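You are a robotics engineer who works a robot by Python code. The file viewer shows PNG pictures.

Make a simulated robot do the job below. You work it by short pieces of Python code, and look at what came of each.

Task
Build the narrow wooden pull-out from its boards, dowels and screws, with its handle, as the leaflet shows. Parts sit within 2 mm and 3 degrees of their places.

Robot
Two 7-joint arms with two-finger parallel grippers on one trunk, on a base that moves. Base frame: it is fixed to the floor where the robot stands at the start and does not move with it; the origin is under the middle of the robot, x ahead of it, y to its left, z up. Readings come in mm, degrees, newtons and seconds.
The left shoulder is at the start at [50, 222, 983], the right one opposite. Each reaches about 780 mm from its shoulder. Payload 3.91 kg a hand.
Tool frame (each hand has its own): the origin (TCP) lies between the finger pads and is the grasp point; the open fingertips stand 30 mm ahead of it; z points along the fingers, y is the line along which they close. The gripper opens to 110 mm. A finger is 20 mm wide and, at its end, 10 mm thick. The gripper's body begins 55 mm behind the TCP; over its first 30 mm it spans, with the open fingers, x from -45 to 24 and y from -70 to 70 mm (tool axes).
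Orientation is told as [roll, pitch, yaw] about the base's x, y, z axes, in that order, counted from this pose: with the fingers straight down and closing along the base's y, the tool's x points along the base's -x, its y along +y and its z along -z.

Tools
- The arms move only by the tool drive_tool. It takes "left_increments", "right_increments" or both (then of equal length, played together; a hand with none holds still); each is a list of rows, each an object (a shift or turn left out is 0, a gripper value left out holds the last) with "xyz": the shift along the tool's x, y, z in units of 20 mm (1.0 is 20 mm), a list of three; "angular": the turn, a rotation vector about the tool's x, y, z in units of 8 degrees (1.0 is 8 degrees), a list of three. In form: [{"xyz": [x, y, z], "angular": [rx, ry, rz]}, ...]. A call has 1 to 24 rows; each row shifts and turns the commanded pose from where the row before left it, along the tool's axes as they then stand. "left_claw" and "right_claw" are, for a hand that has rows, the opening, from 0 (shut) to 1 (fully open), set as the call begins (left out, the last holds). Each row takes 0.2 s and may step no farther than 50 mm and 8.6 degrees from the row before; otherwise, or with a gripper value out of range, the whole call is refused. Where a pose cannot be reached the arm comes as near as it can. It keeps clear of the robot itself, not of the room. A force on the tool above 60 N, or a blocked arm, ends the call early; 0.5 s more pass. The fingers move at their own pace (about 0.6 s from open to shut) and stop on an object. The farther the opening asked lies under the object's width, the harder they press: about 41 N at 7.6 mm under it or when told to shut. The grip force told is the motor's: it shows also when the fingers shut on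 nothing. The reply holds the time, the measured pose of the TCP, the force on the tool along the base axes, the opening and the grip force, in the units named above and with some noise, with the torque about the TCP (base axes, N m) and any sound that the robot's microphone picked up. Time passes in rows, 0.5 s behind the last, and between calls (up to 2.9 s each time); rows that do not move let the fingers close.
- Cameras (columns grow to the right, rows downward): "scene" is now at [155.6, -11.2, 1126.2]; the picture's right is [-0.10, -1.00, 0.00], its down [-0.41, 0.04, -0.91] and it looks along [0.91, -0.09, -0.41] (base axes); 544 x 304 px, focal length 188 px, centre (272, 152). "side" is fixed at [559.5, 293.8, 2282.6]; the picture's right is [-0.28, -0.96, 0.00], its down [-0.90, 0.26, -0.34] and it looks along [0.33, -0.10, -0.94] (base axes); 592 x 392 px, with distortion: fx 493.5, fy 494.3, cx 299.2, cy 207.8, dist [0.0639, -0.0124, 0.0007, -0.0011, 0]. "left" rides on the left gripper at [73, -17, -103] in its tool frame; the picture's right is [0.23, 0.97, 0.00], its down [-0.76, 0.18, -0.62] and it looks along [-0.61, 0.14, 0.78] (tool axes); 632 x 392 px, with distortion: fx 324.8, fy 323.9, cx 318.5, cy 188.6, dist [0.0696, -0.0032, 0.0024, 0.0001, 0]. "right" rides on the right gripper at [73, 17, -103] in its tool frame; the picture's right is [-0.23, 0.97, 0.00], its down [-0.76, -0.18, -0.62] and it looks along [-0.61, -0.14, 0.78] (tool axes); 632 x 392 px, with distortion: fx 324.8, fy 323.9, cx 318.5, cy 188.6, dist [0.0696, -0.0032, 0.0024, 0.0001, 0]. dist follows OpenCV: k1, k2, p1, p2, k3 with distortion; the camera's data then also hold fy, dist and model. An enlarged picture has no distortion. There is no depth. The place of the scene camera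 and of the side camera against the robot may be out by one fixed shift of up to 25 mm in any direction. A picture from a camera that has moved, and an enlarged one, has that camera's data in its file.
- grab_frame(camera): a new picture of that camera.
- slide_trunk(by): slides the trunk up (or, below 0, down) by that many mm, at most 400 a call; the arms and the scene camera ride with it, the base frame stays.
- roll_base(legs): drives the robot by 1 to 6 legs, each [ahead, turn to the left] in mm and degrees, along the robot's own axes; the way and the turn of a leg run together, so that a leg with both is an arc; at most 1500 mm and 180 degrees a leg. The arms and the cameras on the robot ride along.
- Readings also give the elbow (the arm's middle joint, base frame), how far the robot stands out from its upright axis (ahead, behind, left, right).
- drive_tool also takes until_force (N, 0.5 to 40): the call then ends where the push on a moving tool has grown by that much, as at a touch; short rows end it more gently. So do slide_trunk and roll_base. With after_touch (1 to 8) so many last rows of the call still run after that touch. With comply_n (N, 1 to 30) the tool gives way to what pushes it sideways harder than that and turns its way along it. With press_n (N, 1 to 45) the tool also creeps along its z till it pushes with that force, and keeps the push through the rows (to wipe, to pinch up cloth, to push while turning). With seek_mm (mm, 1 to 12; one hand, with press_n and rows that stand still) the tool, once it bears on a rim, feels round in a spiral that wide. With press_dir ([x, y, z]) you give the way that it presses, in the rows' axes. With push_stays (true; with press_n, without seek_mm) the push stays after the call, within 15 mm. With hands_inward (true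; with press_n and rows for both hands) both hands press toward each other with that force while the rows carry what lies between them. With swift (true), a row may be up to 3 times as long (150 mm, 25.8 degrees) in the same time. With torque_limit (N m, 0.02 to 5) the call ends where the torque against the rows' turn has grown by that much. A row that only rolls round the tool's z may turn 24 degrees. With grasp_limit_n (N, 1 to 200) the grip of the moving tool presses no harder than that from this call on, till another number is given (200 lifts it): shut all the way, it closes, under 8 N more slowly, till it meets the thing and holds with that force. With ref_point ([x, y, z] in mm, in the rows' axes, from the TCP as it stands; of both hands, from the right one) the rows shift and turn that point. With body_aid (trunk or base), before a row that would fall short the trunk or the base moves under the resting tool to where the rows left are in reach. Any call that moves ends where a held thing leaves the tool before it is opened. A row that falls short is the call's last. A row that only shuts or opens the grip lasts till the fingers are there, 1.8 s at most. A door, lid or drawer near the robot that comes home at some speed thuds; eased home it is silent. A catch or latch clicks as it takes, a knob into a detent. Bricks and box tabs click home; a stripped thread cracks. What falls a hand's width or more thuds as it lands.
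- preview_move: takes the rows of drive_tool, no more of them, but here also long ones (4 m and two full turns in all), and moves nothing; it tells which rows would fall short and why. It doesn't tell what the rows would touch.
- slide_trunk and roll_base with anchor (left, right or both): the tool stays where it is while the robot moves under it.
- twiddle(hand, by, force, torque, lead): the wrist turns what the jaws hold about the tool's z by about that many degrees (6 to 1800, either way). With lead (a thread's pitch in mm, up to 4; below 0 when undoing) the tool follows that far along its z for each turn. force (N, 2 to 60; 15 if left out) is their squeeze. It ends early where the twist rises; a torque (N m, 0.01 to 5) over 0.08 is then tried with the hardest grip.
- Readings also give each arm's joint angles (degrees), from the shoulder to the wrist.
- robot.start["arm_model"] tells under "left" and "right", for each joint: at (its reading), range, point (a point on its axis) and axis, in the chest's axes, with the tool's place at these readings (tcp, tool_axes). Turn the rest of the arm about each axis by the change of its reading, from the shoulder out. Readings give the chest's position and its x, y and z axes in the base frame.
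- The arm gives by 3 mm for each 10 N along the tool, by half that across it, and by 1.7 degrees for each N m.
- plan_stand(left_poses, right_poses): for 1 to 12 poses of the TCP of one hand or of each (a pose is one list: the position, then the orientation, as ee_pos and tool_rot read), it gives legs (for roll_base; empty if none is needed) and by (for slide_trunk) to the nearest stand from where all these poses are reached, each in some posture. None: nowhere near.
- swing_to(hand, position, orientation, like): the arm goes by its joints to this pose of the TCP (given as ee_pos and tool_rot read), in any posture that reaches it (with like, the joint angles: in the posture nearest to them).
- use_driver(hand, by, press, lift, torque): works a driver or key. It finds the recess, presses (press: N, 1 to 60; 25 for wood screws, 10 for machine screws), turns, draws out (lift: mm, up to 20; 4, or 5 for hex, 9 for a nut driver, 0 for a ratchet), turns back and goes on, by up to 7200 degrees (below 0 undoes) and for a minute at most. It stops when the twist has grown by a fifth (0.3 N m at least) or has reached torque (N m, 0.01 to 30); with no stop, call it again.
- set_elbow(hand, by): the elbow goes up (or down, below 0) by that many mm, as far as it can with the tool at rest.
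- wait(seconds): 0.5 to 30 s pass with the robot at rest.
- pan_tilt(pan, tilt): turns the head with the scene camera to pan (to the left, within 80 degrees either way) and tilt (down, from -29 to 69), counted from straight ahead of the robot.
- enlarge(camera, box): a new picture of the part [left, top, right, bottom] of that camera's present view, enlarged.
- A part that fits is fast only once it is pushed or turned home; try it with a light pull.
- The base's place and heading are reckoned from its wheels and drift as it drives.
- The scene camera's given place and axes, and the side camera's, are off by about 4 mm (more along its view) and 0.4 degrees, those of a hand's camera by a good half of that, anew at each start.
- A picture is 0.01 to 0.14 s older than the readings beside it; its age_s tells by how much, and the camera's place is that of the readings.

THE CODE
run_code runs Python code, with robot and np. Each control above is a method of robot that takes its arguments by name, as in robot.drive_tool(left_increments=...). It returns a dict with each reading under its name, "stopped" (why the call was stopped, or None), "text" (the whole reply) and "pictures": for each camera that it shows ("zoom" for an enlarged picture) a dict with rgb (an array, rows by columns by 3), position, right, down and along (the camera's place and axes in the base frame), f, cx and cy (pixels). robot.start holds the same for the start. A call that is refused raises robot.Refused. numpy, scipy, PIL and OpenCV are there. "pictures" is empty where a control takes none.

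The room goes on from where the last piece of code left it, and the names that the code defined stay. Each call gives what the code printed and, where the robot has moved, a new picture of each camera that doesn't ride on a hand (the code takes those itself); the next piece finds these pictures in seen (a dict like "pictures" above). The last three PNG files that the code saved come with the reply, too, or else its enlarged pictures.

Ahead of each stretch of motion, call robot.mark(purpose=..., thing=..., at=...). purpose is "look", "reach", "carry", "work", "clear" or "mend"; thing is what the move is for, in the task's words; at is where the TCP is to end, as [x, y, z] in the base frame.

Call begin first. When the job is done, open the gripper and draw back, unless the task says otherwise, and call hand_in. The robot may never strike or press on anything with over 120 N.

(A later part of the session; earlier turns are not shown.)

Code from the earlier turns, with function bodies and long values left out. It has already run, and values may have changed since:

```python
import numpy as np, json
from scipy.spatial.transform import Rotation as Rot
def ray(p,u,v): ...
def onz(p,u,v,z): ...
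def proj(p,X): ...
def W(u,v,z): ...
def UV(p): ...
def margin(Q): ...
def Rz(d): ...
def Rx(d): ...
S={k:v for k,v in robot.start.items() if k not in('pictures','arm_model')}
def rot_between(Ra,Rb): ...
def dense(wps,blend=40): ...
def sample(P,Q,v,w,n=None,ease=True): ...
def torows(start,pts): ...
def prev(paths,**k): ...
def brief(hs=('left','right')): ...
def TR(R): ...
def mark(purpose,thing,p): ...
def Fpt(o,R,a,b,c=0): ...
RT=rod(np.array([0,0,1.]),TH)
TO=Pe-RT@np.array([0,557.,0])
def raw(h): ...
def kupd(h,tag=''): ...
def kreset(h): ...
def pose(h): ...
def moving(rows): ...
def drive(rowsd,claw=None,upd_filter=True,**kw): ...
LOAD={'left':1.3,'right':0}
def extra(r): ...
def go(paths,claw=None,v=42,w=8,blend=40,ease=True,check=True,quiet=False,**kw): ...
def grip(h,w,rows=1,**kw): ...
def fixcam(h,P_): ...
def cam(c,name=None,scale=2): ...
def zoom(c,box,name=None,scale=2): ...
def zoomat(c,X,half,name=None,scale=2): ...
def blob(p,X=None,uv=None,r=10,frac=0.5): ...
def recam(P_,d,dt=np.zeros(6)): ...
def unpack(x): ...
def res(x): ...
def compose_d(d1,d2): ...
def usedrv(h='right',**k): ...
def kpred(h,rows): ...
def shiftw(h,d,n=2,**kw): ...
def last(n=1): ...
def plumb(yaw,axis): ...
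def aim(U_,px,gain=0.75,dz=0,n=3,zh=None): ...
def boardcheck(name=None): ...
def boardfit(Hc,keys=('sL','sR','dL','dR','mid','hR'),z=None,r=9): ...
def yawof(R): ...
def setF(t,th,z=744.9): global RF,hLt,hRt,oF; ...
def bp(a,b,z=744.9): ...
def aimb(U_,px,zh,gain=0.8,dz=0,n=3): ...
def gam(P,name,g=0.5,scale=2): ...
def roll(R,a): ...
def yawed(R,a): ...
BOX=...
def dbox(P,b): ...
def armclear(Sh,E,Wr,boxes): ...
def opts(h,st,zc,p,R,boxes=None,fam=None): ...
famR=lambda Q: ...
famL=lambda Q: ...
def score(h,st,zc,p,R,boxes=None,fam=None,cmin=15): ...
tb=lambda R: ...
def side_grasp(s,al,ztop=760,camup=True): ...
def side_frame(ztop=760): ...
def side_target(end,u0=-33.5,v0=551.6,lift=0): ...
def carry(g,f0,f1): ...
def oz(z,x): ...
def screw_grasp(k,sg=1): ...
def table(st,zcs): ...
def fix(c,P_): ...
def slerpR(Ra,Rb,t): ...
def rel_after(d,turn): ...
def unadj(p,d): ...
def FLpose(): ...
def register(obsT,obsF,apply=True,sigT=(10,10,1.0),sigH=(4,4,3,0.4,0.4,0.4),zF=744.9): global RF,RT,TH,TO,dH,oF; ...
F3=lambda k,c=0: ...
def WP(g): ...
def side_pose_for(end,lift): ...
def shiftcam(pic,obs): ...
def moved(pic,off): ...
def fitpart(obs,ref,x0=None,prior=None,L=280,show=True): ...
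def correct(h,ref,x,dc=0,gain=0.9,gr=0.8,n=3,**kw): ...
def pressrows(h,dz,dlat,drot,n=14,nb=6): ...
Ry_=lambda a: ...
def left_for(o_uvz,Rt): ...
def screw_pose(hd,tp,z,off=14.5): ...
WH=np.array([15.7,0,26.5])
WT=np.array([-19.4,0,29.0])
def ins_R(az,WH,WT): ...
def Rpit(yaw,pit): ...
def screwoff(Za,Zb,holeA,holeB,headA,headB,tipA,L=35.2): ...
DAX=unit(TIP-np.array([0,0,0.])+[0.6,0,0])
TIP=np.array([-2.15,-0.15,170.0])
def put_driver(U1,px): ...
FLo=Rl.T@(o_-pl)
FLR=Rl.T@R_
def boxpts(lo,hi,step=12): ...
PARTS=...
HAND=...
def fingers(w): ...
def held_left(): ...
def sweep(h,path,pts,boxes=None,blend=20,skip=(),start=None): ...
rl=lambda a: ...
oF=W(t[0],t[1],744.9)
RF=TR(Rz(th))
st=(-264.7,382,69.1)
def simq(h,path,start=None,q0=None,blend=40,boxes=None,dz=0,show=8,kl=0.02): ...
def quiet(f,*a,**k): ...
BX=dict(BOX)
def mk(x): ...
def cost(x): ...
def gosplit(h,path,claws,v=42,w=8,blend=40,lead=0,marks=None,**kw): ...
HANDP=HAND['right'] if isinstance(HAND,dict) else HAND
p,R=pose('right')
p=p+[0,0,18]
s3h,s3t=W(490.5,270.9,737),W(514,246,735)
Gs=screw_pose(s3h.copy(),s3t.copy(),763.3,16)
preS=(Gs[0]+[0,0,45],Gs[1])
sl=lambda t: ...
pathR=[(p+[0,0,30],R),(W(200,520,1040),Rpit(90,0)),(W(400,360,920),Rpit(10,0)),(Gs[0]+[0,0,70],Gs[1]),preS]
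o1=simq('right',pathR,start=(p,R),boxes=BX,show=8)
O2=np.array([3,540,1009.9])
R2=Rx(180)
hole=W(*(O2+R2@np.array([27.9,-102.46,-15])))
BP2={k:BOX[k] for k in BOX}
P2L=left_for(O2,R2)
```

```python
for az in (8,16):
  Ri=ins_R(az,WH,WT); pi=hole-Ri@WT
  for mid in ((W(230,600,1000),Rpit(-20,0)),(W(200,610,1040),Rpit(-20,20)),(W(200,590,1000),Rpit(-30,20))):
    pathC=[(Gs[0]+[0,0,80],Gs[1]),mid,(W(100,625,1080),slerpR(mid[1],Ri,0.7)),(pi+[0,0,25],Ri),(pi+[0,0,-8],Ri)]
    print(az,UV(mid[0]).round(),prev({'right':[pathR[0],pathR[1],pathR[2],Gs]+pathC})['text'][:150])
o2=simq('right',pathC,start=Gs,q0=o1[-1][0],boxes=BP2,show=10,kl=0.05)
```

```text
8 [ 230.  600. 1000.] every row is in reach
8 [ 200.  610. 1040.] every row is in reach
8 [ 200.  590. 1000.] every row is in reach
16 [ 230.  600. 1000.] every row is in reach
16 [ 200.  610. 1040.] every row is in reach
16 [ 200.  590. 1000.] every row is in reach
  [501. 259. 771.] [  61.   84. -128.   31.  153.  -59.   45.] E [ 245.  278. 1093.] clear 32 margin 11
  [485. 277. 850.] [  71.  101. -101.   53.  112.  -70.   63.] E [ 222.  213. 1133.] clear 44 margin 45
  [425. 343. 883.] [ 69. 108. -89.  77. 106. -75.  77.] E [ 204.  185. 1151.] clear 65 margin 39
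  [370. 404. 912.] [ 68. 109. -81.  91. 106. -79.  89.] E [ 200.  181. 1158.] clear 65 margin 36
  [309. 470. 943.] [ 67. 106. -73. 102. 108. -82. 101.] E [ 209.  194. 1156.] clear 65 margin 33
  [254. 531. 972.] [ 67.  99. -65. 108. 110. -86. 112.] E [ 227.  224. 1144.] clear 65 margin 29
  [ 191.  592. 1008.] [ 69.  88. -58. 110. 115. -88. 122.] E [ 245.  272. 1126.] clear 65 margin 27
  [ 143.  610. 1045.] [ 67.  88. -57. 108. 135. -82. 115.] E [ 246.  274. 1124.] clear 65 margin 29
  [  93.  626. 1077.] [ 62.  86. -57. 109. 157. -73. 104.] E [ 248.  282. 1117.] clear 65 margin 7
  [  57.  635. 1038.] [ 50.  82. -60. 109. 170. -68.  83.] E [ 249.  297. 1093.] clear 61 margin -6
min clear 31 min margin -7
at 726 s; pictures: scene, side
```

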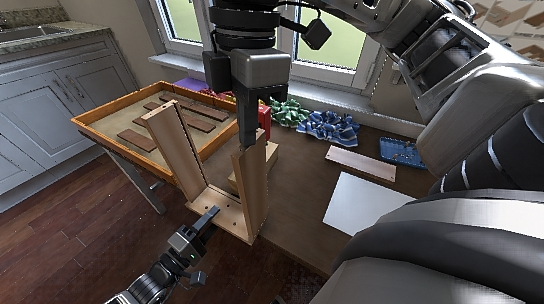

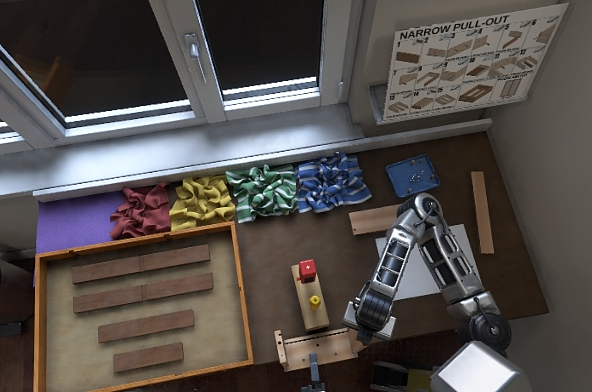

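```python
for zc in (1122,1160,1200):
  for tz in (32,0):
    Rd=plumb(75,DAX); pd=hole+[0,0,tz]-Rd@TIP
    Q,E,c=opts('right',st,zc,UV(pd),RT.T@Rd,BP2,None); m=margin(Q); i=np.argsort(-m)[:3]
    print(zc,tz,[(Q[k].round().tolist(),E[k].round().tolist(),round(m[k])) for k in i], len(Q))
  a=score('left',st,zc,UV(P2L[0]),RT.T@P2L[1],{'table':BOX['table']},famL); print('  left',round(a[0]),None if a[1] is None else a[1].round(),a[2])
pl,Rl=pose('left')
flip=[(pl+RT@np.array([-22,0,14]),Rl),(W(-52,715,860),rl(8)),(W(-52,680,1010),rl(50)),(W(-52,630,1085),rl(100)),(W(-50,570,1085),rl(150)),(W(-35,520,1062),rl(180)),(P2L[0]+[0,0,22],P2L[1]),(P2L[0]+[0,0,8],P2L[1])]
sweep('left',flip[1:],held_left(),start=flip[0],blend=25)
print(prev({'left':flip},blend=25)['text'][:300])
o3=simq('left',flip,blend=25,show=10)
```

```text
1122 32 [([156.0, 37.0, -119.0, 96.0, 140.0, -102.0, 44.0], [156.0, 394.0, 1343.0], 13), ([156.0, 37.0, -119.0, 96.0, -40.0, 102.0, -136.0], [156.0, 394.0, 1343.0], 13), ([159.0, 36.0, -124.0, 96.0, -38.0, 100.0, -138.0], [147.0, 387.0, 1352.0], 11)] 38
1122 0 [([154.0, 39.0, -121.0, 102.0, 138.0, -97.0, 46.0], [165.0, 393.0, 1335.0], 16), ([154.0, 39.0, -121.0, 102.0, -42.0, 97.0, -134.0], [165.0, 393.0, 1335.0], 16), ([151.0, 41.0, -116.0, 102.0, -44.0, 100.0, -132.0], [174.0, 400.0, 1325.0], 15)] 48
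  left -99 None 0
1160 32 [([151.0, 41.0, -116.0, 103.0, 136.0, -99.0, 48.0], [175.0, 400.0, 1361.0], 16), ([151.0, 41.0, -116.0, 103.0, -44.0, 99.0, -132.0], [175.0, 400.0, 1361.0], 16), ([154.0, 40.0, -121.0, 103.0, -42.0, 97.0, -134.0], [167.0, 393.0, 1371.0], 16)] 48
1160 0 [([149.0, 43.0, -118.0, 108.0, 133.0, -94.0, 50.0], [183.0, 401.0, 1352.0], 21), ([149.0, 43.0, -118.0, 108.0, -47.0, 94.0, -130.0], [183.0, 401.0, 1352.0], 21), ([145.0, 44.0, -113.0, 108.0, -49.0, 97.0, -128.0], [191.0, 408.0, 1340.0], 18)] 54
  left -99 None 0
1200 32 [([148.0, 43.0, -118.0, 109.0, 133.0, -93.0, 50.0], [185.0, 401.0, 1389.0], 22), ([148.0, 43.0, -118.0, 109.0, -47.0, 93.0, -130.0], [185.0, 401.0, 1389.0], 22), ([144.0, 45.0, -113.0, 109.0, -49.0, 96.0, -127.0], [193.0, 408.0, 1377.0], 19)] 56
1200 0 [([146.0, 45.0, -120.0, 114.0, 130.0, -89.0, 52.0], [192.0, 404.0, 1380.0], 24), ([146.0, 45.0, -120.0, 114.0, -50.0, 89.0, -128.0], [192.0, 404.0, 1380.0], 24), ([142.0, 46.0, -114.0, 114.0, -53.0, 92.0, -126.0], [200.0, 411.0, 1367.0], 23)] 56
  left -99 None 0
{'table': (np.float64(7.9), 0.99), 'block': (np.float64(5.4), 0.95), 'yellow': (np.float64(32.9), 0.99)}
left hand would fall short: row 19 (row 19: the arm would meet the robot's body; short by 7.0 mm and 4.0 degrees; another posture of the arm reaches the last pose; with body_aid the robot looks for a place from which the rows are in reach)
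  [-36. 725. 724.] [  41.   16. -100.   64. -141.  -38.  -81.] E [-449.  709.  904.] clear 178 margin 23
  [-52. 719. 815.] [  46.   28.  -95.   91. -133.  -23.  -84.] E [-504.  734.  934.] clear 207 margin 31
  [-52. 704. 906.] [  43.   33.  -81.  109. -118.   -5.  -84.] E [-528.  728.  935.] clear 248 margin 35
  [-52. 684. 992.] [  22.   21.  -50.  122. -124.   26.  -65.] E [-503.  653.  867.] clear 301 margin 22
  [ -52.  661. 1038.] [  14.    8.  -41.  130. -134.   42.  -39.] E [-454.  602.  841.] clear 314 margin 14
  [ -52.  635. 1077.] [   9.   -6.  -39.  136. -144.   57.  -14.] E [-396.  550.  835.] clear 328 margin 8
  [ -51.  608. 1085.] [   0.  -14.  -43.  139. -153.   63.    6.] E [-371.  492.  840.] clear 330 margin 5
  [ -50.  579. 1085.] [ -10.  -20.  -50.  142. -162.   65.   24.] E [-361.  433.  852.] clear 326 margin 2
  [ -42.  542. 1072.] [ -24.  -22.  -58.  141. -170.   61.   40.] E [-373.  372.  874.] clear 295 margin -6
  [   7.  517. 1044.] [ -29.  -24.  -62.  129. -172.   51.   48.] E [-370.  348.  889.] clear 268 margin -8
min clear 178 min margin -10
at 728 s; pictures: scene, side
```

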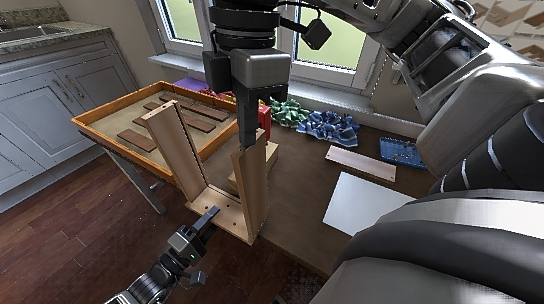

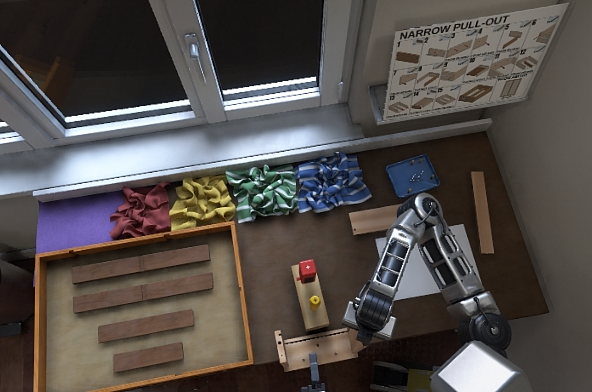

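```python
BOX['sheet']=([111,167,730],[313,459,733])
famR2=lambda Q:(Q[:,2]<30)&(Q[:,5]<0)&(Q[:,1]<100)&(Q[:,4]>0)
for yw,uo,vo in ((-10,5,545),(-15,15,548),(-20,28,550),(-25,44,554),(-10,-25,575),(-5,-25,590),(-30,50,560),(-15,0,552)):
    R2=Rz(yw)@Rx(180); O2=np.array([uo,vo,1009.9]); P2L=left_for(O2,R2); hole=W(*(O2+R2@np.array([27.9,-102.46,-15])))
    feet=np.concatenate([PARTS['sideL'],PARTS['sideR']]); feet=feet[feet[:,2]>200]@R2.T+O2
    cl={k:round(dbox(feet,BOX[k]).min()) for k in ('block','sheet','yellow')}
    a=score('left',st,1122,UV(P2L[0]),RT.T@P2L[1],{'table':BOX['table']},None)
    Rd=plumb(75,DAX); pd=hole+[0,0,32]-Rd@TIP; d=score('right',st,1122,UV(pd),RT.T@Rd,BOX,famR2)
    Ri=ins_R(-yw+12,WH,WT); pi=hole-Ri@WT; i_=score('right',st,1122,UV(pi),RT.T@Ri,BOX,famR2)
    print(yw,uo,vo,'hole',UV(hole).round()[:2],'umin',round(feet[:,0].min()),cl,'left',round(a[0]),None if a[1] is None else a[1].round(),a[2],'drv',round(d[0]),'ins',round(i_[0]))
```

```text
-10 5 545 hole [ 50. 641.] umin -2 {'block': 13, 'sheet': 37, 'yellow': 39} left 14 [ 16.  -3. -67. 130.  11. -47. -83.] 44 drv 12 ins 31
-15 15 548 hole [ 68. 640.] umin -2 {'block': 11, 'sheet': 37, 'yellow': 40} left 17 [ 14.  -5. -62. 127.  25. -47. -97.] 50 drv 11 ins 32
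-20 28 550 hole [ 89. 637.] umin 2 {'block': 10, 'sheet': 34, 'yellow': 38} left 21 [ 25.  -2. -64. 123.  33. -42. -92.] 59 drv 11 ins 32
-25 44 554 hole [113. 635.] umin 8 {'block': 10, 'sheet': 28, 'yellow': 31} left 27 [ 46.   4. -75. 117.  35. -28. -75.] 63 drv 10 ins 33
-10 -25 575 hole [ 20. 671.] umin -32 {'block': 0, 'sheet': 67, 'yellow': 28} left 9 [ 11.   1. -58. 135.  23. -49. -95.] 53 drv 14 ins 32
-5 -25 590 hole [ 12. 690.] umin -23 {'block': 0, 'sheet': 61, 'yellow': 34} left 9 [ 11.   1. -59. 135.  16. -49. -90.] 51 drv 16 ins 34
-30 50 560 hole [125. 635.] umin 5 {'block': 10, 'sheet': 33, 'yellow': 30} left 31 [ 69.   8. -91. 113.   6. -11. -27.] 70 drv 9 ins -99
-15 0 552 hole [ 53. 644.] umin -17 {'block': 10, 'sheet': 52, 'yellow': 40} left 14 [ 13.  -3. -61. 130.  27. -48. -98.] 53 drv 13 ins 30
at 728 s; pictures: none, as the robot has not moved
```

```python
yw,uo,vo=-20,27,548
R2=Rz(yw)@Rx(180); O2=np.array([uo,vo,1009.9]); P2L=left_for(O2,R2); hole=W(*(O2+R2@np.array([27.9,-102.46,-15]))); print(UV(P2L[0]),UV(hole))
rly=lambda a,y:TR(Rz(y)@Rx(-a))@FLR.T
flip=[(pl+RT@np.array([-22,0,14]),Rl),(W(-52,715,860),rl(8)),(W(-54,680,1010),rl(50)),(W(-58,630,1080),rly(100,-3)),(W(-52,570,1082),rly(150,-8)),(W(-15,528,1062),rly(180,-17)),(P2L[0]+RT@np.array([-3,-3,20]),P2L[1]),(P2L[0]+[0,0,10],P2L[1])]
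sweep('left',flip[1:],held_left(),start=flip[0],blend=25)
print(prev({'left':flip},blend=25)['text'][:300])
o3=simq('left',flip,blend=25,show=10)
# the robot's own body: right shoulder and head
sh=np.array([-39,351,1122.]); L_=[flip[0]]+flip[1:]; ps=sample(*dense(L_,25),6,1.5,ease=False)[0]; HL=held_left()
print('to right shoulder centre',min(np.linalg.norm((HL@R_.T+p_-TO)@RT-sh,axis=1).min() for p_,R_ in ps))
print('to chest axis',min(np.linalg.norm(((HL@R_.T+p_-TO)@RT)[:,:2]-np.array(st[:2]),axis=1).min() for p_,R_ in ps))
```

```text
[  22.59  525.13 1035.97] [  88.26  634.74 1024.9 ]
{'table': (np.float64(9.9), 0.99), 'block': (np.float64(0.0), 0.89), 'yellow': (np.float64(8.0), 0.92), 'sheet': (np.float64(35.5), 0.99)}
every row is in reach
  [-36. 725. 724.] [  41.   16. -100.   64. -141.  -38.  -81.] E [-449.  709.  904.] clear 178 margin 23
  [-52. 719. 815.] [  46.   28.  -95.   91. -133.  -23.  -84.] E [-504.  734.  934.] clear 207 margin 31
  [-53. 704. 906.] [  43.   33.  -81.  109. -118.   -5.  -84.] E [-529.  728.  935.] clear 249 margin 35
  [-54. 684. 992.] [  22.   22.  -50.  123. -124.   26.  -65.] E [-505.  653.  868.] clear 303 margin 21
  [ -56.  661. 1036.] [  15.   10.  -41.  130. -131.   42.  -39.] E [-461.  609.  843.] clear 317 margin 14
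  [ -58.  635. 1073.] [  10.   -2.  -38.  136. -139.   55.  -14.] E [-411.  566.  835.] clear 331 margin 8
  [ -56.  608. 1081.] [   5.  -10.  -40.  139. -144.   63.    7.] E [-384.  523.  836.] clear 337 margin 5
  [ -53.  579. 1082.] [  -2.  -16.  -44.  140. -149.   67.   26.] E [-369.  479.  841.] clear 329 margin 4
  [ -33.  548. 1072.] [  -7.  -20.  -48.  137. -150.   70.   44.] E [-357.  450.  850.] clear 320 margin 3
  [  23.  525. 1046.] [  -4.  -22.  -50.  123. -144.   64.   52.] E [-340.  457.  855.] clear 261 margin 1
min clear 178 min margin 0
to right shoulder centre 117.02043558829419
to chest axis 227.5818715973384
at 730 s; pictures: scene, side
```

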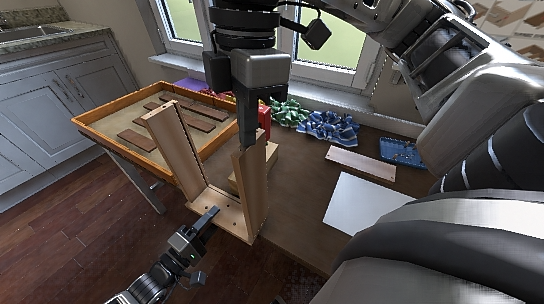

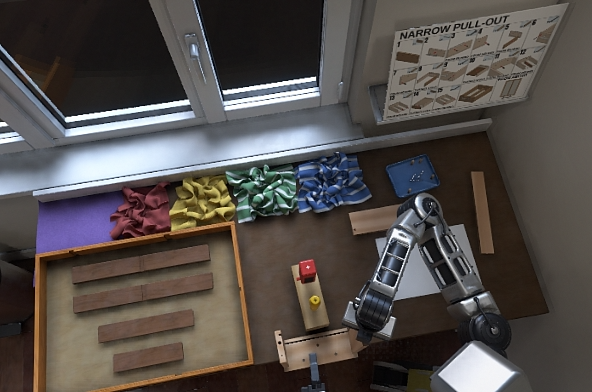

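```python
flip=[(pl+RT@np.array([-22,0,14]),Rl),(W(-45,718,870),rl(8)),(W(-40,690,1040),rl(50)),(W(-32,640,1140),rly(100,-3)),(W(-25,580,1160),rly(150,-8)),(W(-8,532,1140),rly(180,-17)),(P2L[0]+RT@np.array([-12,-7,60]),P2L[1]),(P2L[0]+[0,0,10],P2L[1])]
sweep('left',flip[1:],held_left(),start=flip[0],blend=25)
print(prev({'left':flip},blend=25)['text'][:300])
o3=simq('left',flip,blend=25,show=10)
ps=sample(*dense(flip,25),6,1.5,ease=False)[0]
seg=np.linspace(sh,np.array([237,248,1115.]),8)
print('to right upper arm axis',min(np.linalg.norm(((HL@R_.T+p_-TO)@RT)[:,None]-seg,axis=2).min() for p_,R_ in ps))
print('to chest axis',min(np.linalg.norm(((HL@R_.T+p_-TO)@RT)[:,:2]-np.array(st[:2]),axis=1).min() for p_,R_ in ps))
print('scene cam',UV(cam('scene')['position']))
```

```text
{'table': (np.float64(9.9), 0.99), 'block': (np.float64(11.7), 0.99), 'yellow': (np.float64(0.0), 0.85), 'sheet': (np.float64(35.5), 0.99)}
left hand would fall short: row 13, 14, 15, 16, 17, 18 (row 13: the arm would meet the robot's body; short by 6.0 mm and 4.0 degrees; another posture of the arm reaches the last pose; with body_aid the robot looks for a place from which the rows are in reach)
  [-36. 725. 724.] [  41.   16. -100.   64. -141.  -38.  -81.] E [-449.  709.  904.] clear 178 margin 23
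  [-47. 720. 823.] [  46.   28.  -94.   92. -132.  -21.  -84.] E [-502.  736.  936.] clear 206 margin 32
  [-43. 709. 926.] [  42.   31.  -76.  110. -116.   -1.  -84.] E [-521.  726.  930.] clear 253 margin 34
  [ -40.  692. 1028.] [  26.   17.  -47.  123. -127.   32.  -57.] E [-475.  664.  870.] clear 300 margin 21
  [ -36.  667. 1086.] [  23.    2.  -39.  129. -136.   50.  -28.] E [-410.  631.  857.] clear 315 margin 15
  [ -32.  639. 1139.] [  24.  -12.  -38.  132. -144.   65.    3.] E [-341.  605.  867.] clear 313 margin 11
  [ -28.  608. 1151.] [  21.  -20.  -41.  134. -151.   72.   28.] E [-311.  573.  873.] clear 287 margin 3
  [ -24.  576. 1158.] [  17.  -26.  -45.  135. -156.   77.   52.] E [-291.  544.  879.] clear 272 margin -3
  [  -9.  536. 1141.] [  12.  -27.  -50.  133. -153.   77.   73.] E [-294.  518.  875.] clear 273 margin -4
  [  23.  525. 1046.] [   8.  -14.  -55.  123. -143.   55.   66.] E [-359.  526.  843.] clear 261 margin 9
min clear 178 min margin -4
to right upper arm axis 92.24194035353925
to chest axis 239.06948642099087
scene cam [-159.16  463.56 1214.29]
at 732 s; pictures: scene, side
```

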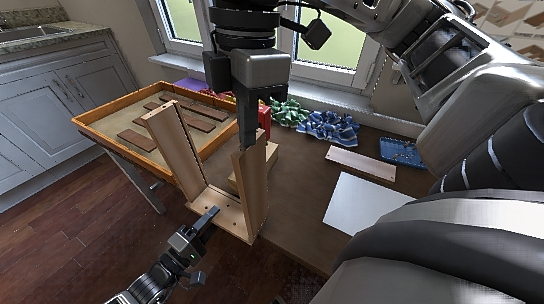

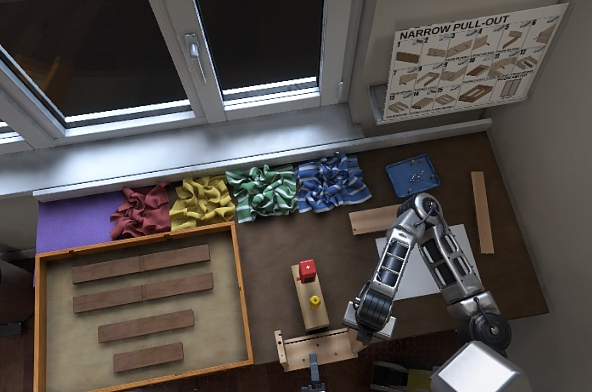

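```python
flip=[(pl+RT@np.array([-22,0,14]),Rl),(W(-50,715,860),rl(8)),(W(-52,685,1010),rl(50)),(W(-56,645,1078),rly(105,-3)),(W(-60,595,1078),rly(160,-7)),(W(-58,560,1062),rly(180,-10)),(W(-25,520,1058),rly(180,-18)),(P2L[0]+RT@np.array([-4,-4,18]),P2L[1]),(P2L[0]+[0,0,10],P2L[1])]
sweep('left',flip[1:],held_left(),start=flip[0],blend=22)
print(prev({'left':flip},blend=22)['text'][:300])
o3=simq('left',flip,blend=22,show=10)
ps=sample(*dense(flip,22),6,1.5,ease=False)[0]
print('to right upper arm axis',min(np.linalg.norm(((HL@R_.T+p_-TO)@RT)[:,None]-seg,axis=2).min() for p_,R_ in ps))
print('to chest axis',min(np.linalg.norm(((HL@R_.T+p_-TO)@RT)[:,:2]-np.array(st[:2]),axis=1).min() for p_,R_ in ps))
```

```text
{'table': (np.float64(9.9), 0.99), 'block': (np.float64(0.7), 0.9), 'yellow': (np.float64(40.1), 0.99), 'sheet': (np.float64(35.5), 0.99)}
every row is in reach
  [-36. 725. 724.] [  41.   16. -100.   64. -141.  -38.  -81.] E [-449.  709.  904.] clear 178 margin 23
  [-50. 718. 822.] [  46.   29.  -94.   92. -132.  -21.  -85.] E [-505.  735.  935.] clear 209 margin 32
  [-51. 703. 920.] [  40.   32.  -77.  111. -115.   -2.  -84.] E [-529.  722.  928.] clear 255 margin 33
  [ -52.  685. 1009.] [  21.   19.  -47.  124. -125.   30.  -57.] E [-492.  648.  863.] clear 307 margin 20
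  [ -54.  666. 1043.] [  15.    8.  -39.  130. -131.   44.  -32.] E [-452.  607.  843.] clear 317 margin 14
  [ -56.  648. 1072.] [  12.   -2.  -36.  134. -136.   55.   -9.] E [-410.  574.  837.] clear 328 margin 10
  [ -58.  626. 1078.] [   6.   -9.  -37.  137. -142.   63.   14.] E [-386.  533.  836.] clear 336 margin 7
  [ -59.  602. 1078.] [   0.  -14.  -39.  140. -146.   68.   36.] E [-371.  494.  839.] clear 331 margin 4
  [ -57.  563. 1064.] [  -9.  -16.  -45.  141. -149.   70.   56.] E [-376.  447.  844.] clear 336 margin 3
  [  23.  525. 1046.] [  -1.  -20.  -51.  123. -144.   61.   56.] E [-346.  477.  849.] clear 261 margin 3
min clear 178 min margin 3
to right upper arm axis 112.12719710319529
to chest axis 210.79286118889792
at 734 s; pictures: scene, side
```

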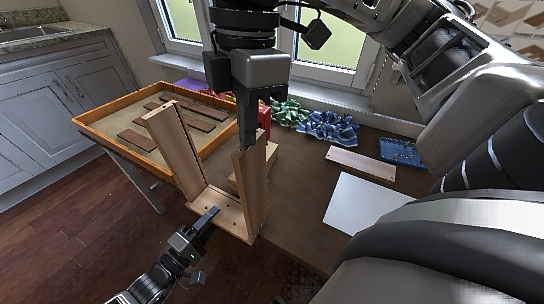

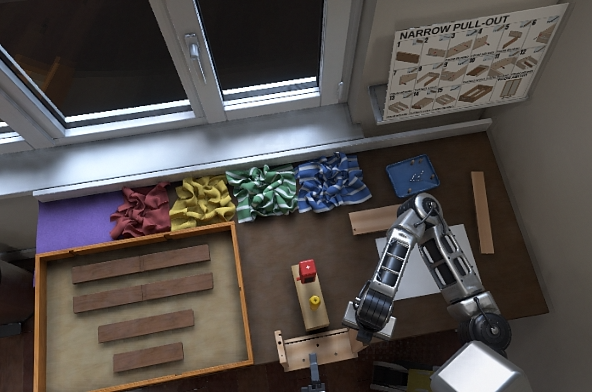

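```python
flip=[(pl+RT@np.array([-22,0,14]),Rl),(W(-50,715,860),rl(8)),(W(-52,685,1010),rl(50)),(W(-56,645,1078),rly(105,-3)),(W(-60,595,1078),rly(160,-7)),(W(-60,545,1062),rly(180,-10)),(W(-35,513,1058),rly(180,-17)),(P2L[0]+RT@np.array([-4,-5,18]),P2L[1]),(P2L[0]+[0,0,10],P2L[1])]
sweep('left',flip[1:],held_left(),start=flip[0],blend=22)
print(prev({'left':flip},blend=22)['text'][:300])
mark('clear','second side',raw('right')[0]+[0,0,30])
p,R=pose('right')
r=drive({'right':torows((p,R),[(p+[0,0,-1.5],R),(p+[0,0,-1.5],R),(p+[0,0,6],R),(p+[0,0,16],R),(p+[0,0,28],R)])}); 
print(S['right_ft_force']); kreset('right'); p,R=pose('right')
pathR=[(p+[0,0,15],R),(W(200,520,1040),Rpit(90,0)),(W(400,360,920),Rpit(10,0)),(Gs[0]+[0,0,70],Gs[1]),(Gs[0]+[0,0,42],Gs[1])]
mark('reach','wood screw',Gs[0])
r=go({'right':pathR},{'right':11})
Zt=zoomat('right',(s3h+s3t)/2,85,'u1.png'); gam(Zt,'u1.png',0.7); print(proj(Zt,s3h)*2,proj(Zt,s3t)*2)
Zs=zoomat('side',Fpt(oF,RF,-10,45,100),70,'s1.png')
```

```text
{'table': (np.float64(9.9), 0.99), 'block': (np.float64(10.2), 0.89), 'yellow': (np.float64(40.1), 0.99), 'sheet': (np.float64(35.5), 0.99)}
every row is in reach
[-0.1, 0.1, 0.3]
right: uvz [502.43 261.2  804.63] z_ax [-0. -0. -1.] x_ax [-0.69  0.73 -0.  ] F [0.22 0.92 0.3 ] T [-0.03  0.01 -0.04] w 10.9 g 0.0
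    q [79.6, 91.4, -127.7, 37.9, 131.3, -63.1, 51.8] elbow [ 238.04  252.   1112.6 ]
[573.75 167.68] [682.85 578.59]
at 746 s; pictures: scene, side, u1.png, s1.png
```

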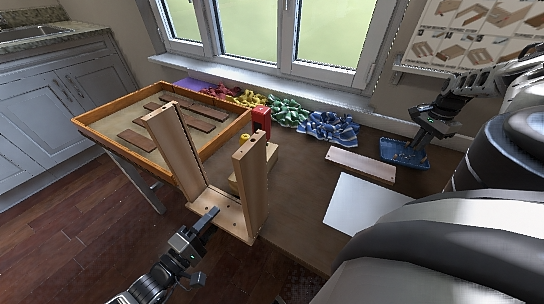

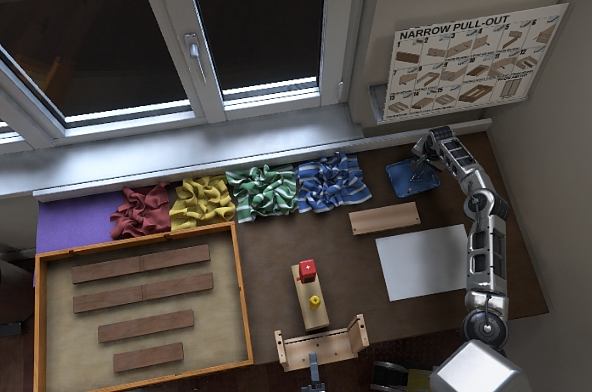

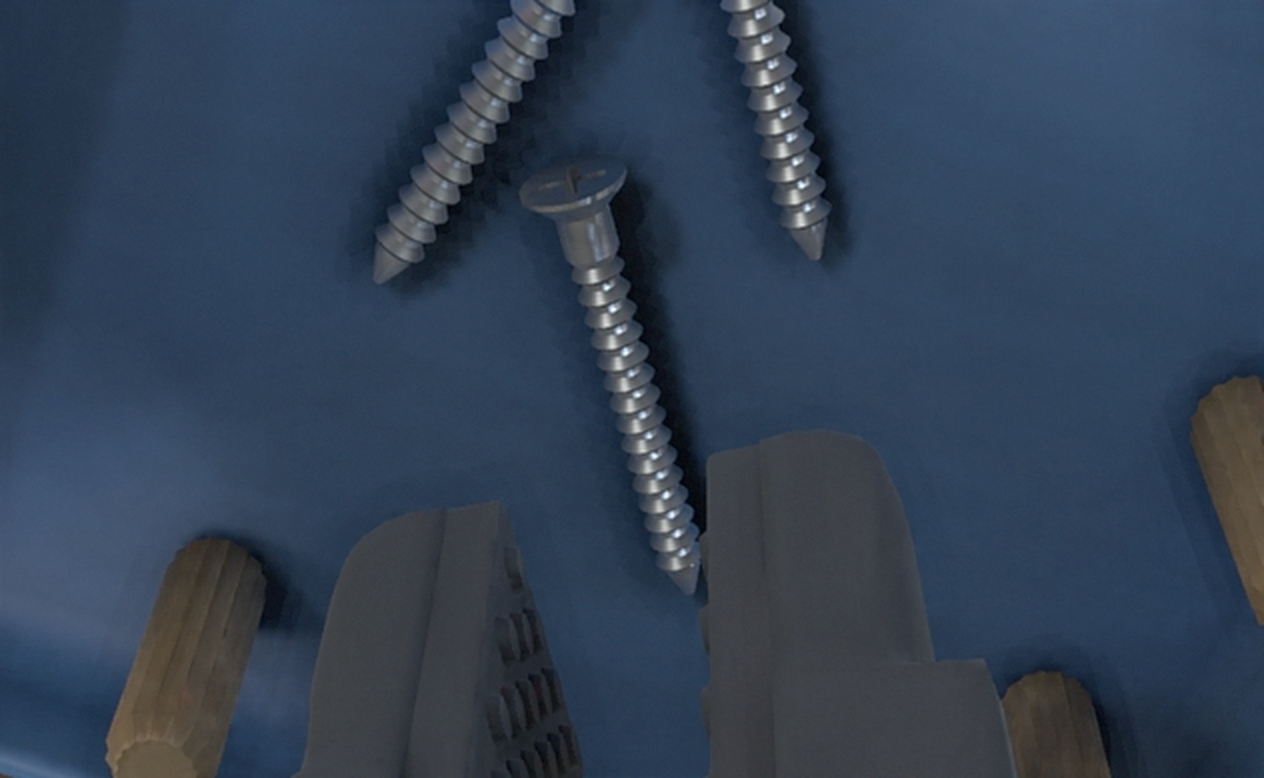

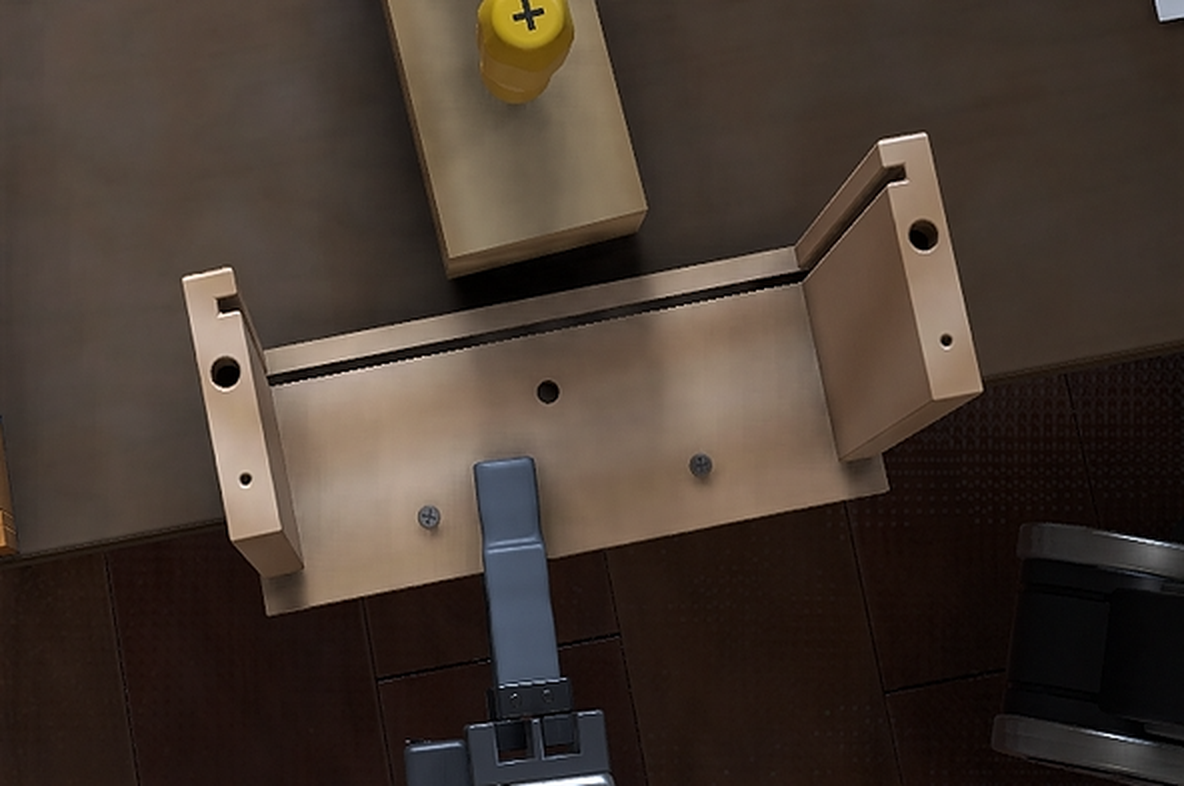

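```python
zf=733.3
h3=onz(Zt,573/2,183/2,zf+3.9); t3=onz(Zt,692/2,594/2,zf+1.6); print('s3',UV(h3),UV(t3),np.linalg.norm(h3-t3))
t2=onz(Zt,817/2,260/2,zf+1.6); m2=onz(Zt,752/2,5/2,zf+2.8); t4=onz(Zt,379/2,283/2,zf+1.6); m4=onz(Zt,543/2,5/2,zf+2.8)
Gs=screw_pose(h3.copy(),t3.copy(),763.3,16)
for n_,X in (('t2',t2),('m2',m2),('t4',t4),('m4',m4),('d4',W(482,228,750)),('d3',W(547,252,750)),('d2',W(546,281,750))): print(n_,UV(X).round(1),(Gs[1].T@(X-Gs[0])).round(1))
p,R=pose('right'); print(R.T@(Gs[0]-p),rot_between(R,Gs[1]))
```

```text
s3 [490.95 269.99 737.2 ] [515.35 245.14 734.9 ] 34.90947141961553
t2 [509.3 273.3 734.9] [ 5.5 15.4 28.4]
m2 [495.7 286.4 736.1] [24.4 14.9 27.2]
t4 [482.5 255.5 734.9] [ 11.6 -16.1  28.4]
m4 [483.5 279.2 736.1] [27.8  1.2 27.2]
d4 [482. 228. 750.] [ -7.7 -35.8  13.3]
d3 [547. 252. 750.] [-36.1  27.4  13.3]
d2 [546. 281. 750.] [-14.7  47.   13.3]
[-1.71 -1.92 41.34] [-0.11  0.02 -1.05]
at 746 s; pictures: none, as the robot has not moved
```

```python
Gs=screw_pose(h3.copy(),t3.copy(),763.3,16.3); Gs=(Gs[0]+Gs[1]@[0,-1.0,0],Gs[1])
r=go({'right':[(Gs[0]+[0,0,11],Gs[1])]},v=14)
p,R=pose('right'); Zt=zoomat('right',p+R@[6,0,41],62,'u1.png'); gam(Zt,'u1.png',0.7); print(proj(Zt,h3)*2,proj(Zt,t3)*2)
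```

```text
right: uvz [499.5  256.47 773.76] z_ax [ 0.01  0.   -1.  ] x_ax [-0.7   0.72 -0.  ] F [-0.05 -0.61 -0.6 ] T [0.01 0.02 0.01] w 10.9 g 0.0
    q [65.3, 86.7, -129.1, 34.0, 149.1, -58.2, 44.6] elbow [ 243.02  272.63 1099.7 ]
[644.39 216.14] [810.13 840.26]
at 749 s; pictures: scene, side, u1.png
```

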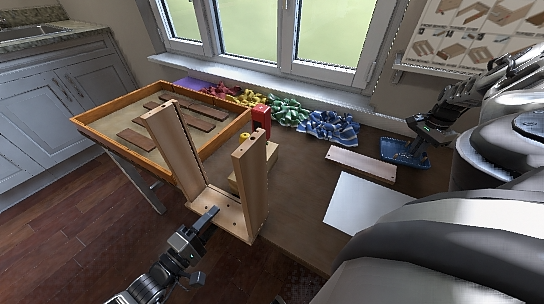

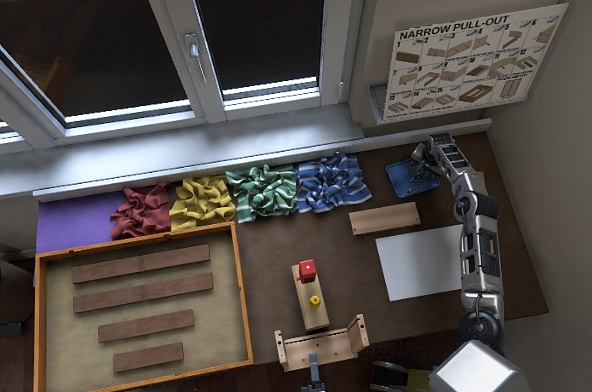

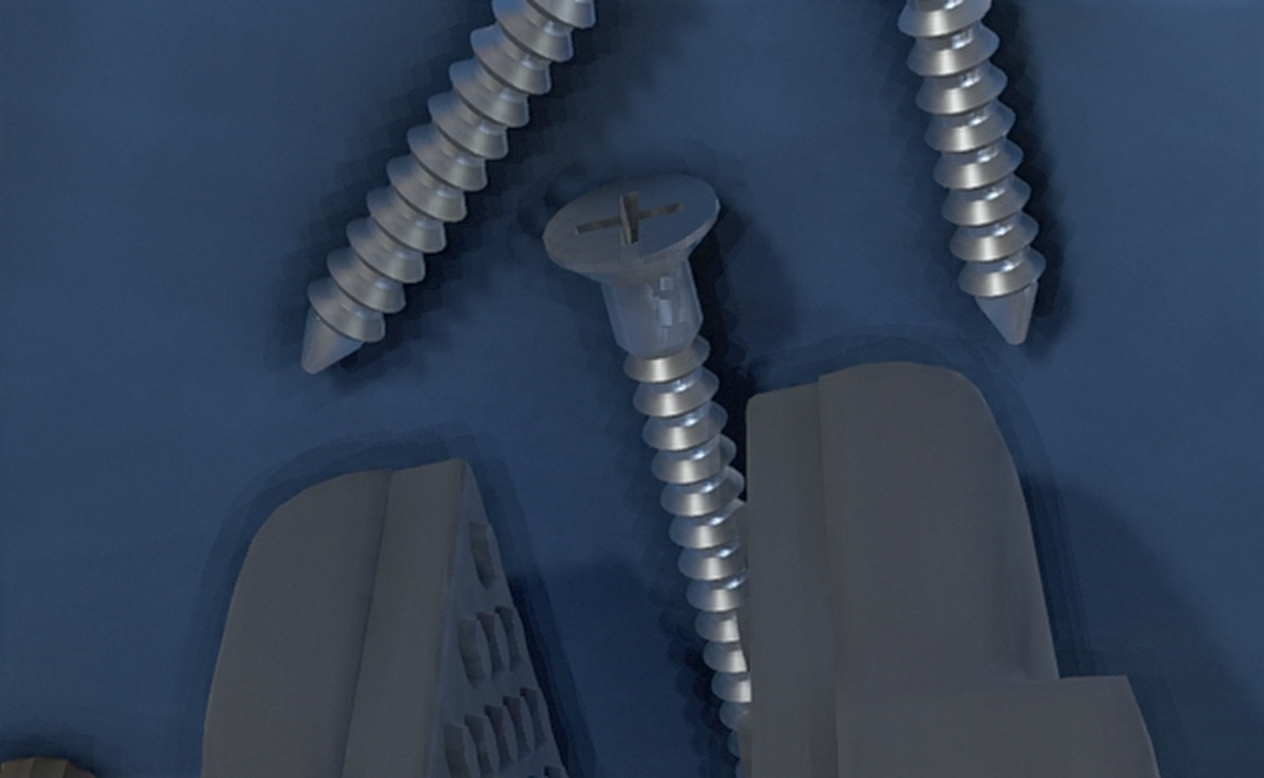

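```python
p,R=pose('right')
h3=onz(Zt,630/2,218/2,zf+3.9); m3=onz(Zt,735/2,690/2,zf+2.3); t2=onz(Zt,1019/2,343/2,zf+1.6); t4=onz(Zt,309/2,372/2,zf+1.6)
for n_,X in (('h3',h3),('m3',m3),('t2',t2),('t4',t4)): print(n_,(R.T@(X-p)).round(1))
for X in ((10,5.45,30),(10,-5.45,30),(10,15.4,30)): print(X,proj(Zt,p+R@np.array(X))*2)
```

```text
h3 [15.8  2.4 36.5]
m3 [-9.3  1.5 38.2]
t2 [ 5.1 18.  39. ]
t4 [ 11.1 -13.9  38.7]
(10, 5.45, 30) [726.46 389.12]
(10, -5.45, 30) [482.72 441.11]
(10, 15.4, 30) [953.68 340.66]
at 749 s; pictures: none, as the robot has not moved
```

```python
r=drive({'right':pressrows('right',13,R@np.array([-0.5,0.4,0]),[0,0,0],n=9,nb=3)},until_force=2.5); brief(['right'])
p,R=pose('right'); Zt=zoomat('right',p+R@[6,0,30],62,'u1.png'); gam(Zt,'u1.png',0.7)
```

```text
STOPPED stopped in row 9 (right hand): the force on the tool changed by as much as was asked; the 
right: uvz [500.98 257.19 763.28] z_ax [ 0.01  0.   -1.  ] x_ax [-0.7   0.72 -0.  ] F [-0.15  0.59  0.7 ] T [ 0.01  0.02 -0.03] w 10.9 g 0.1
    q [41.8, 83.6, -106.3, 29.0, 150.3, -59.2, 43.1] elbow [ 243.84  279.13 1086.6 ]
at 753 s; pictures: scene, side, u1.png
```

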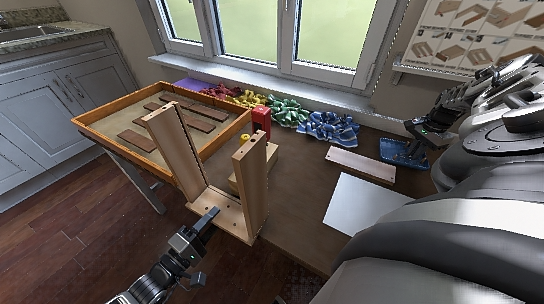

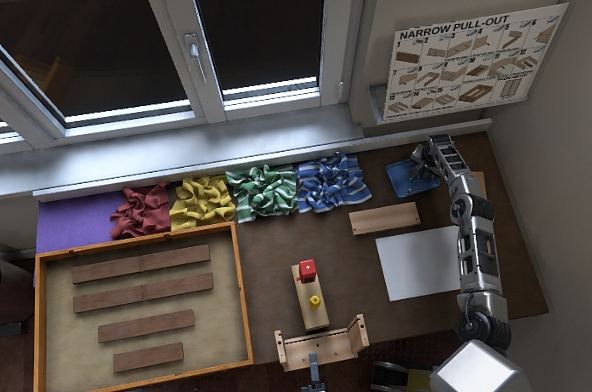

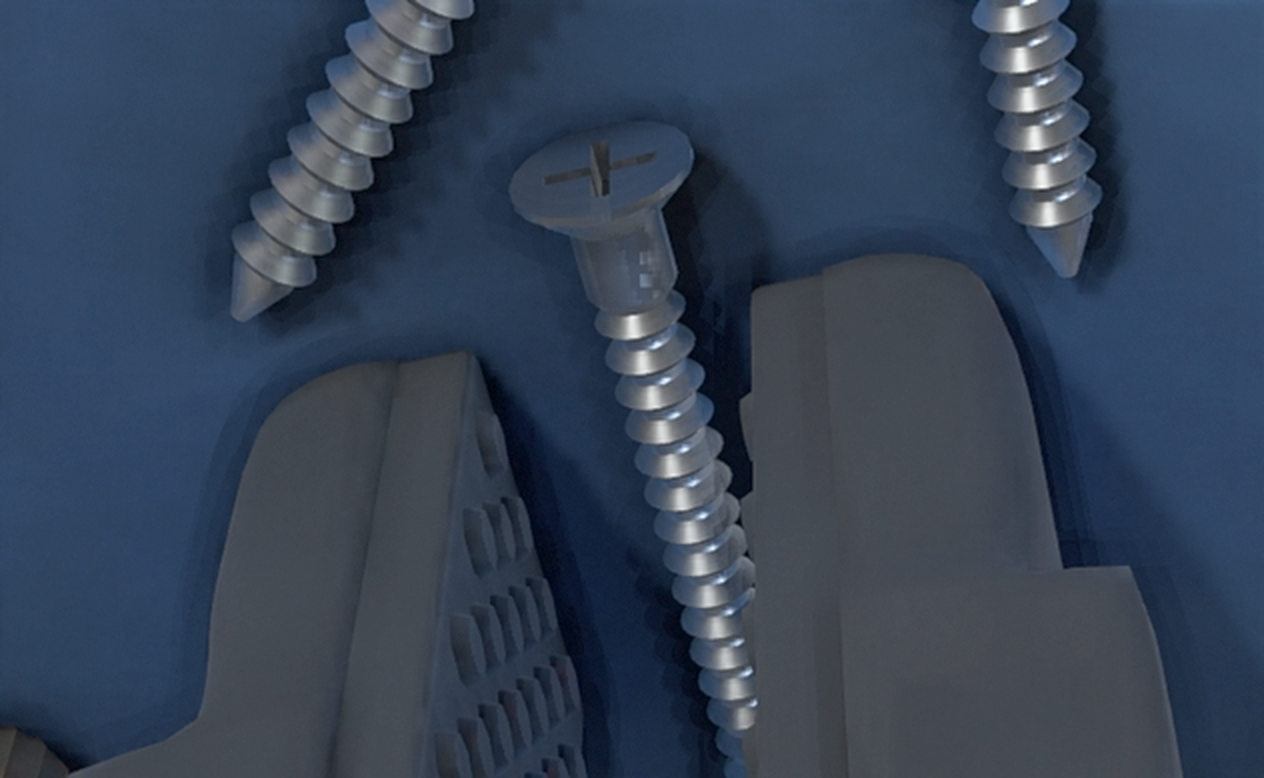

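```python
grip('right',0)
p,R=pose('right'); mark('carry','wood screw',hole+[0,0,20])
r=go({'right':[(p+[0,0,45],R),(W(430,340,880),Rpit(-38,0))]},v=30)
p,R=pose('right'); Zt=zoomat('right',p+R@[0,0,28],75,'u1.png'); gam(Zt,'u1.png',0.7); print(proj(Zt,p+R@WH)*2,proj(Zt,p+R@WT)*2,WH,WT)
```

```text
right width 2.2 grip 41.2 F [-0.16 -0.42  0.1 ] T [-0.01  0.03  0.01]
right: uvz [429.15 340.5  881.47] z_ax [-0. -0. -1.] x_ax [-0.79  0.62 -0.  ] F [-0.  -1.1 -0.3] T [ 0.    0.   -0.02] w 2.3 g 40.8
    q [50.9, 109.4, -79.4, 80.0, 107.9, -66.7, 75.3] elbow [ 205.84  197.   1183.2 ]
[557.23 135.05] [708.95 662.16] [15.7  0.  26.5] [-19.4   0.   29. ]
at 758 s; pictures: scene, side, u1.png
```

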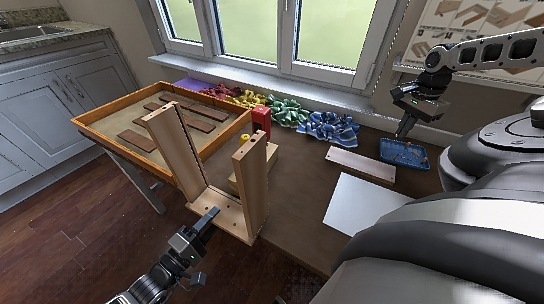

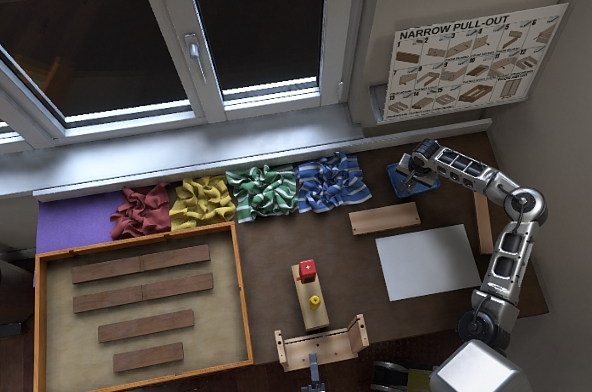

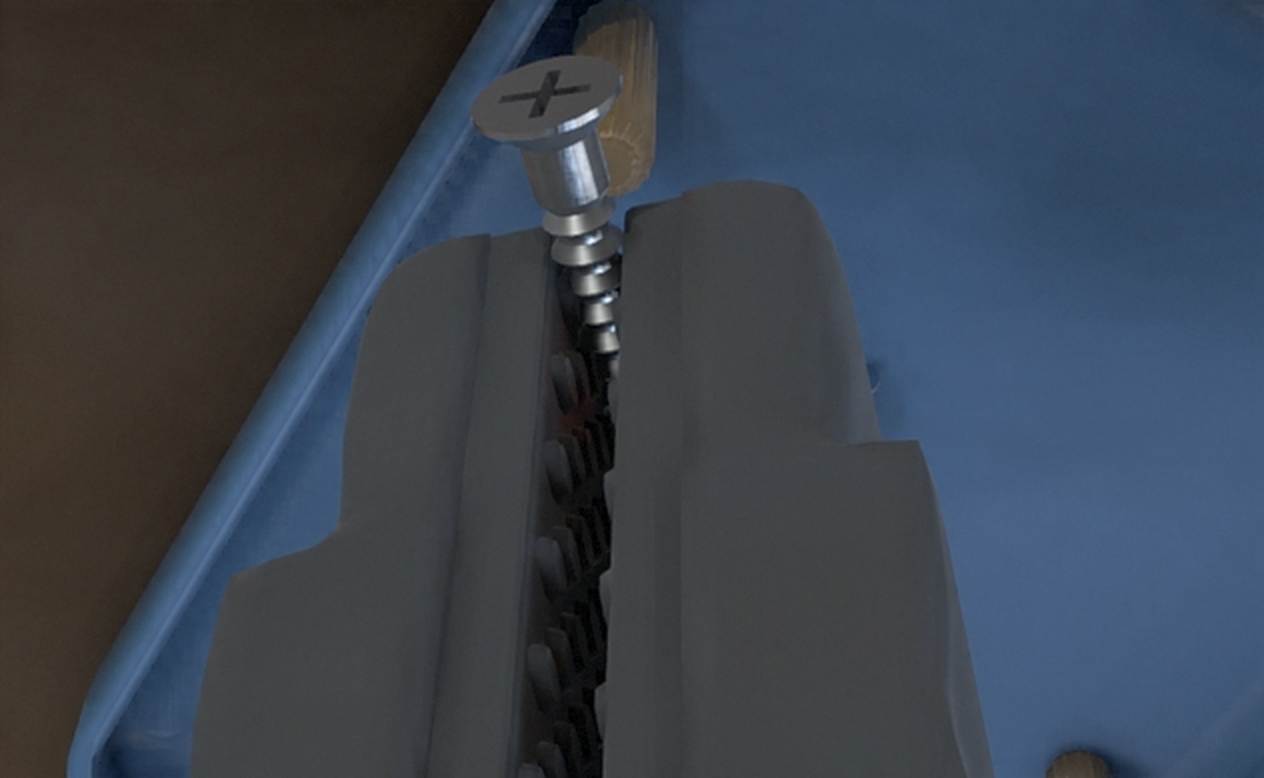

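```python
o_,d_=ray(Zt,545/2,95/2); o_=R.T@(o_-p); d_=R.T@d_; X=o_+d_*(26.3-o_[2])/d_[2]; print(X)
WH=np.array([X[0],0,26.3]); WT=np.array([X[0]-35.1,0,28.8])
pl,Rl=pose('left'); print(UV(pl),UV(raw('left')[0]))
flip[0]=(pl+RT@np.array([-22,0,14]),Rl)
mark('carry','front with sides',P2L[0]); LOAD['left']=7
r=go({'left':flip[:6]},v=34,w=7,blend=22); brief(['right'])
o_,R_=FLpose()
Zs=zoomat('side',o_+R_@[45,0,60],85,'s1.png'); 
for k in ('TL','TR','BL','BR'): print(k,(proj(Zs,Fpt(o_,R_,*F3(k,-15)))*2).round())
Hl=cam('left','h.png')
```

```text
[17.98 -0.03 26.3 ]
[-29.66 724.83 719.85] [-29.56 722.43 718.9 ]
left: uvz [ -56.48  543.89 1060.59] z_ax [ 0.99 -0.11 -0.02] x_ax [ 0.11  0.99 -0.01] F [-0.37 -0.33 -8.  ] T [-0.07  0.32  0.01] w 50.4 g 41.2
    q [11.5, 2.1, -58.8, 142.5, -159.3, 56.3, 89.7] elbow [-426.88  573.04  840.  ]
right: uvz [429.15 340.5  881.47] z_ax [-0. -0. -1.] x_ax [-0.79  0.62 -0.  ] F [-0.03  0.3  -0.4 ] T [-0.01 -0.04  0.01] w 2.3 g 41.2
    q [50.9, 109.4, -79.5, 79.9, 107.9, -66.6, 75.3] elbow [ 208.41  196.33 1180.5 ]
TL [961. 554.]
TR [304. 550.]
BL [939. 290.]
BR [299. 287.]
at 767 s; pictures: scene, side, s1.png, h.png
```

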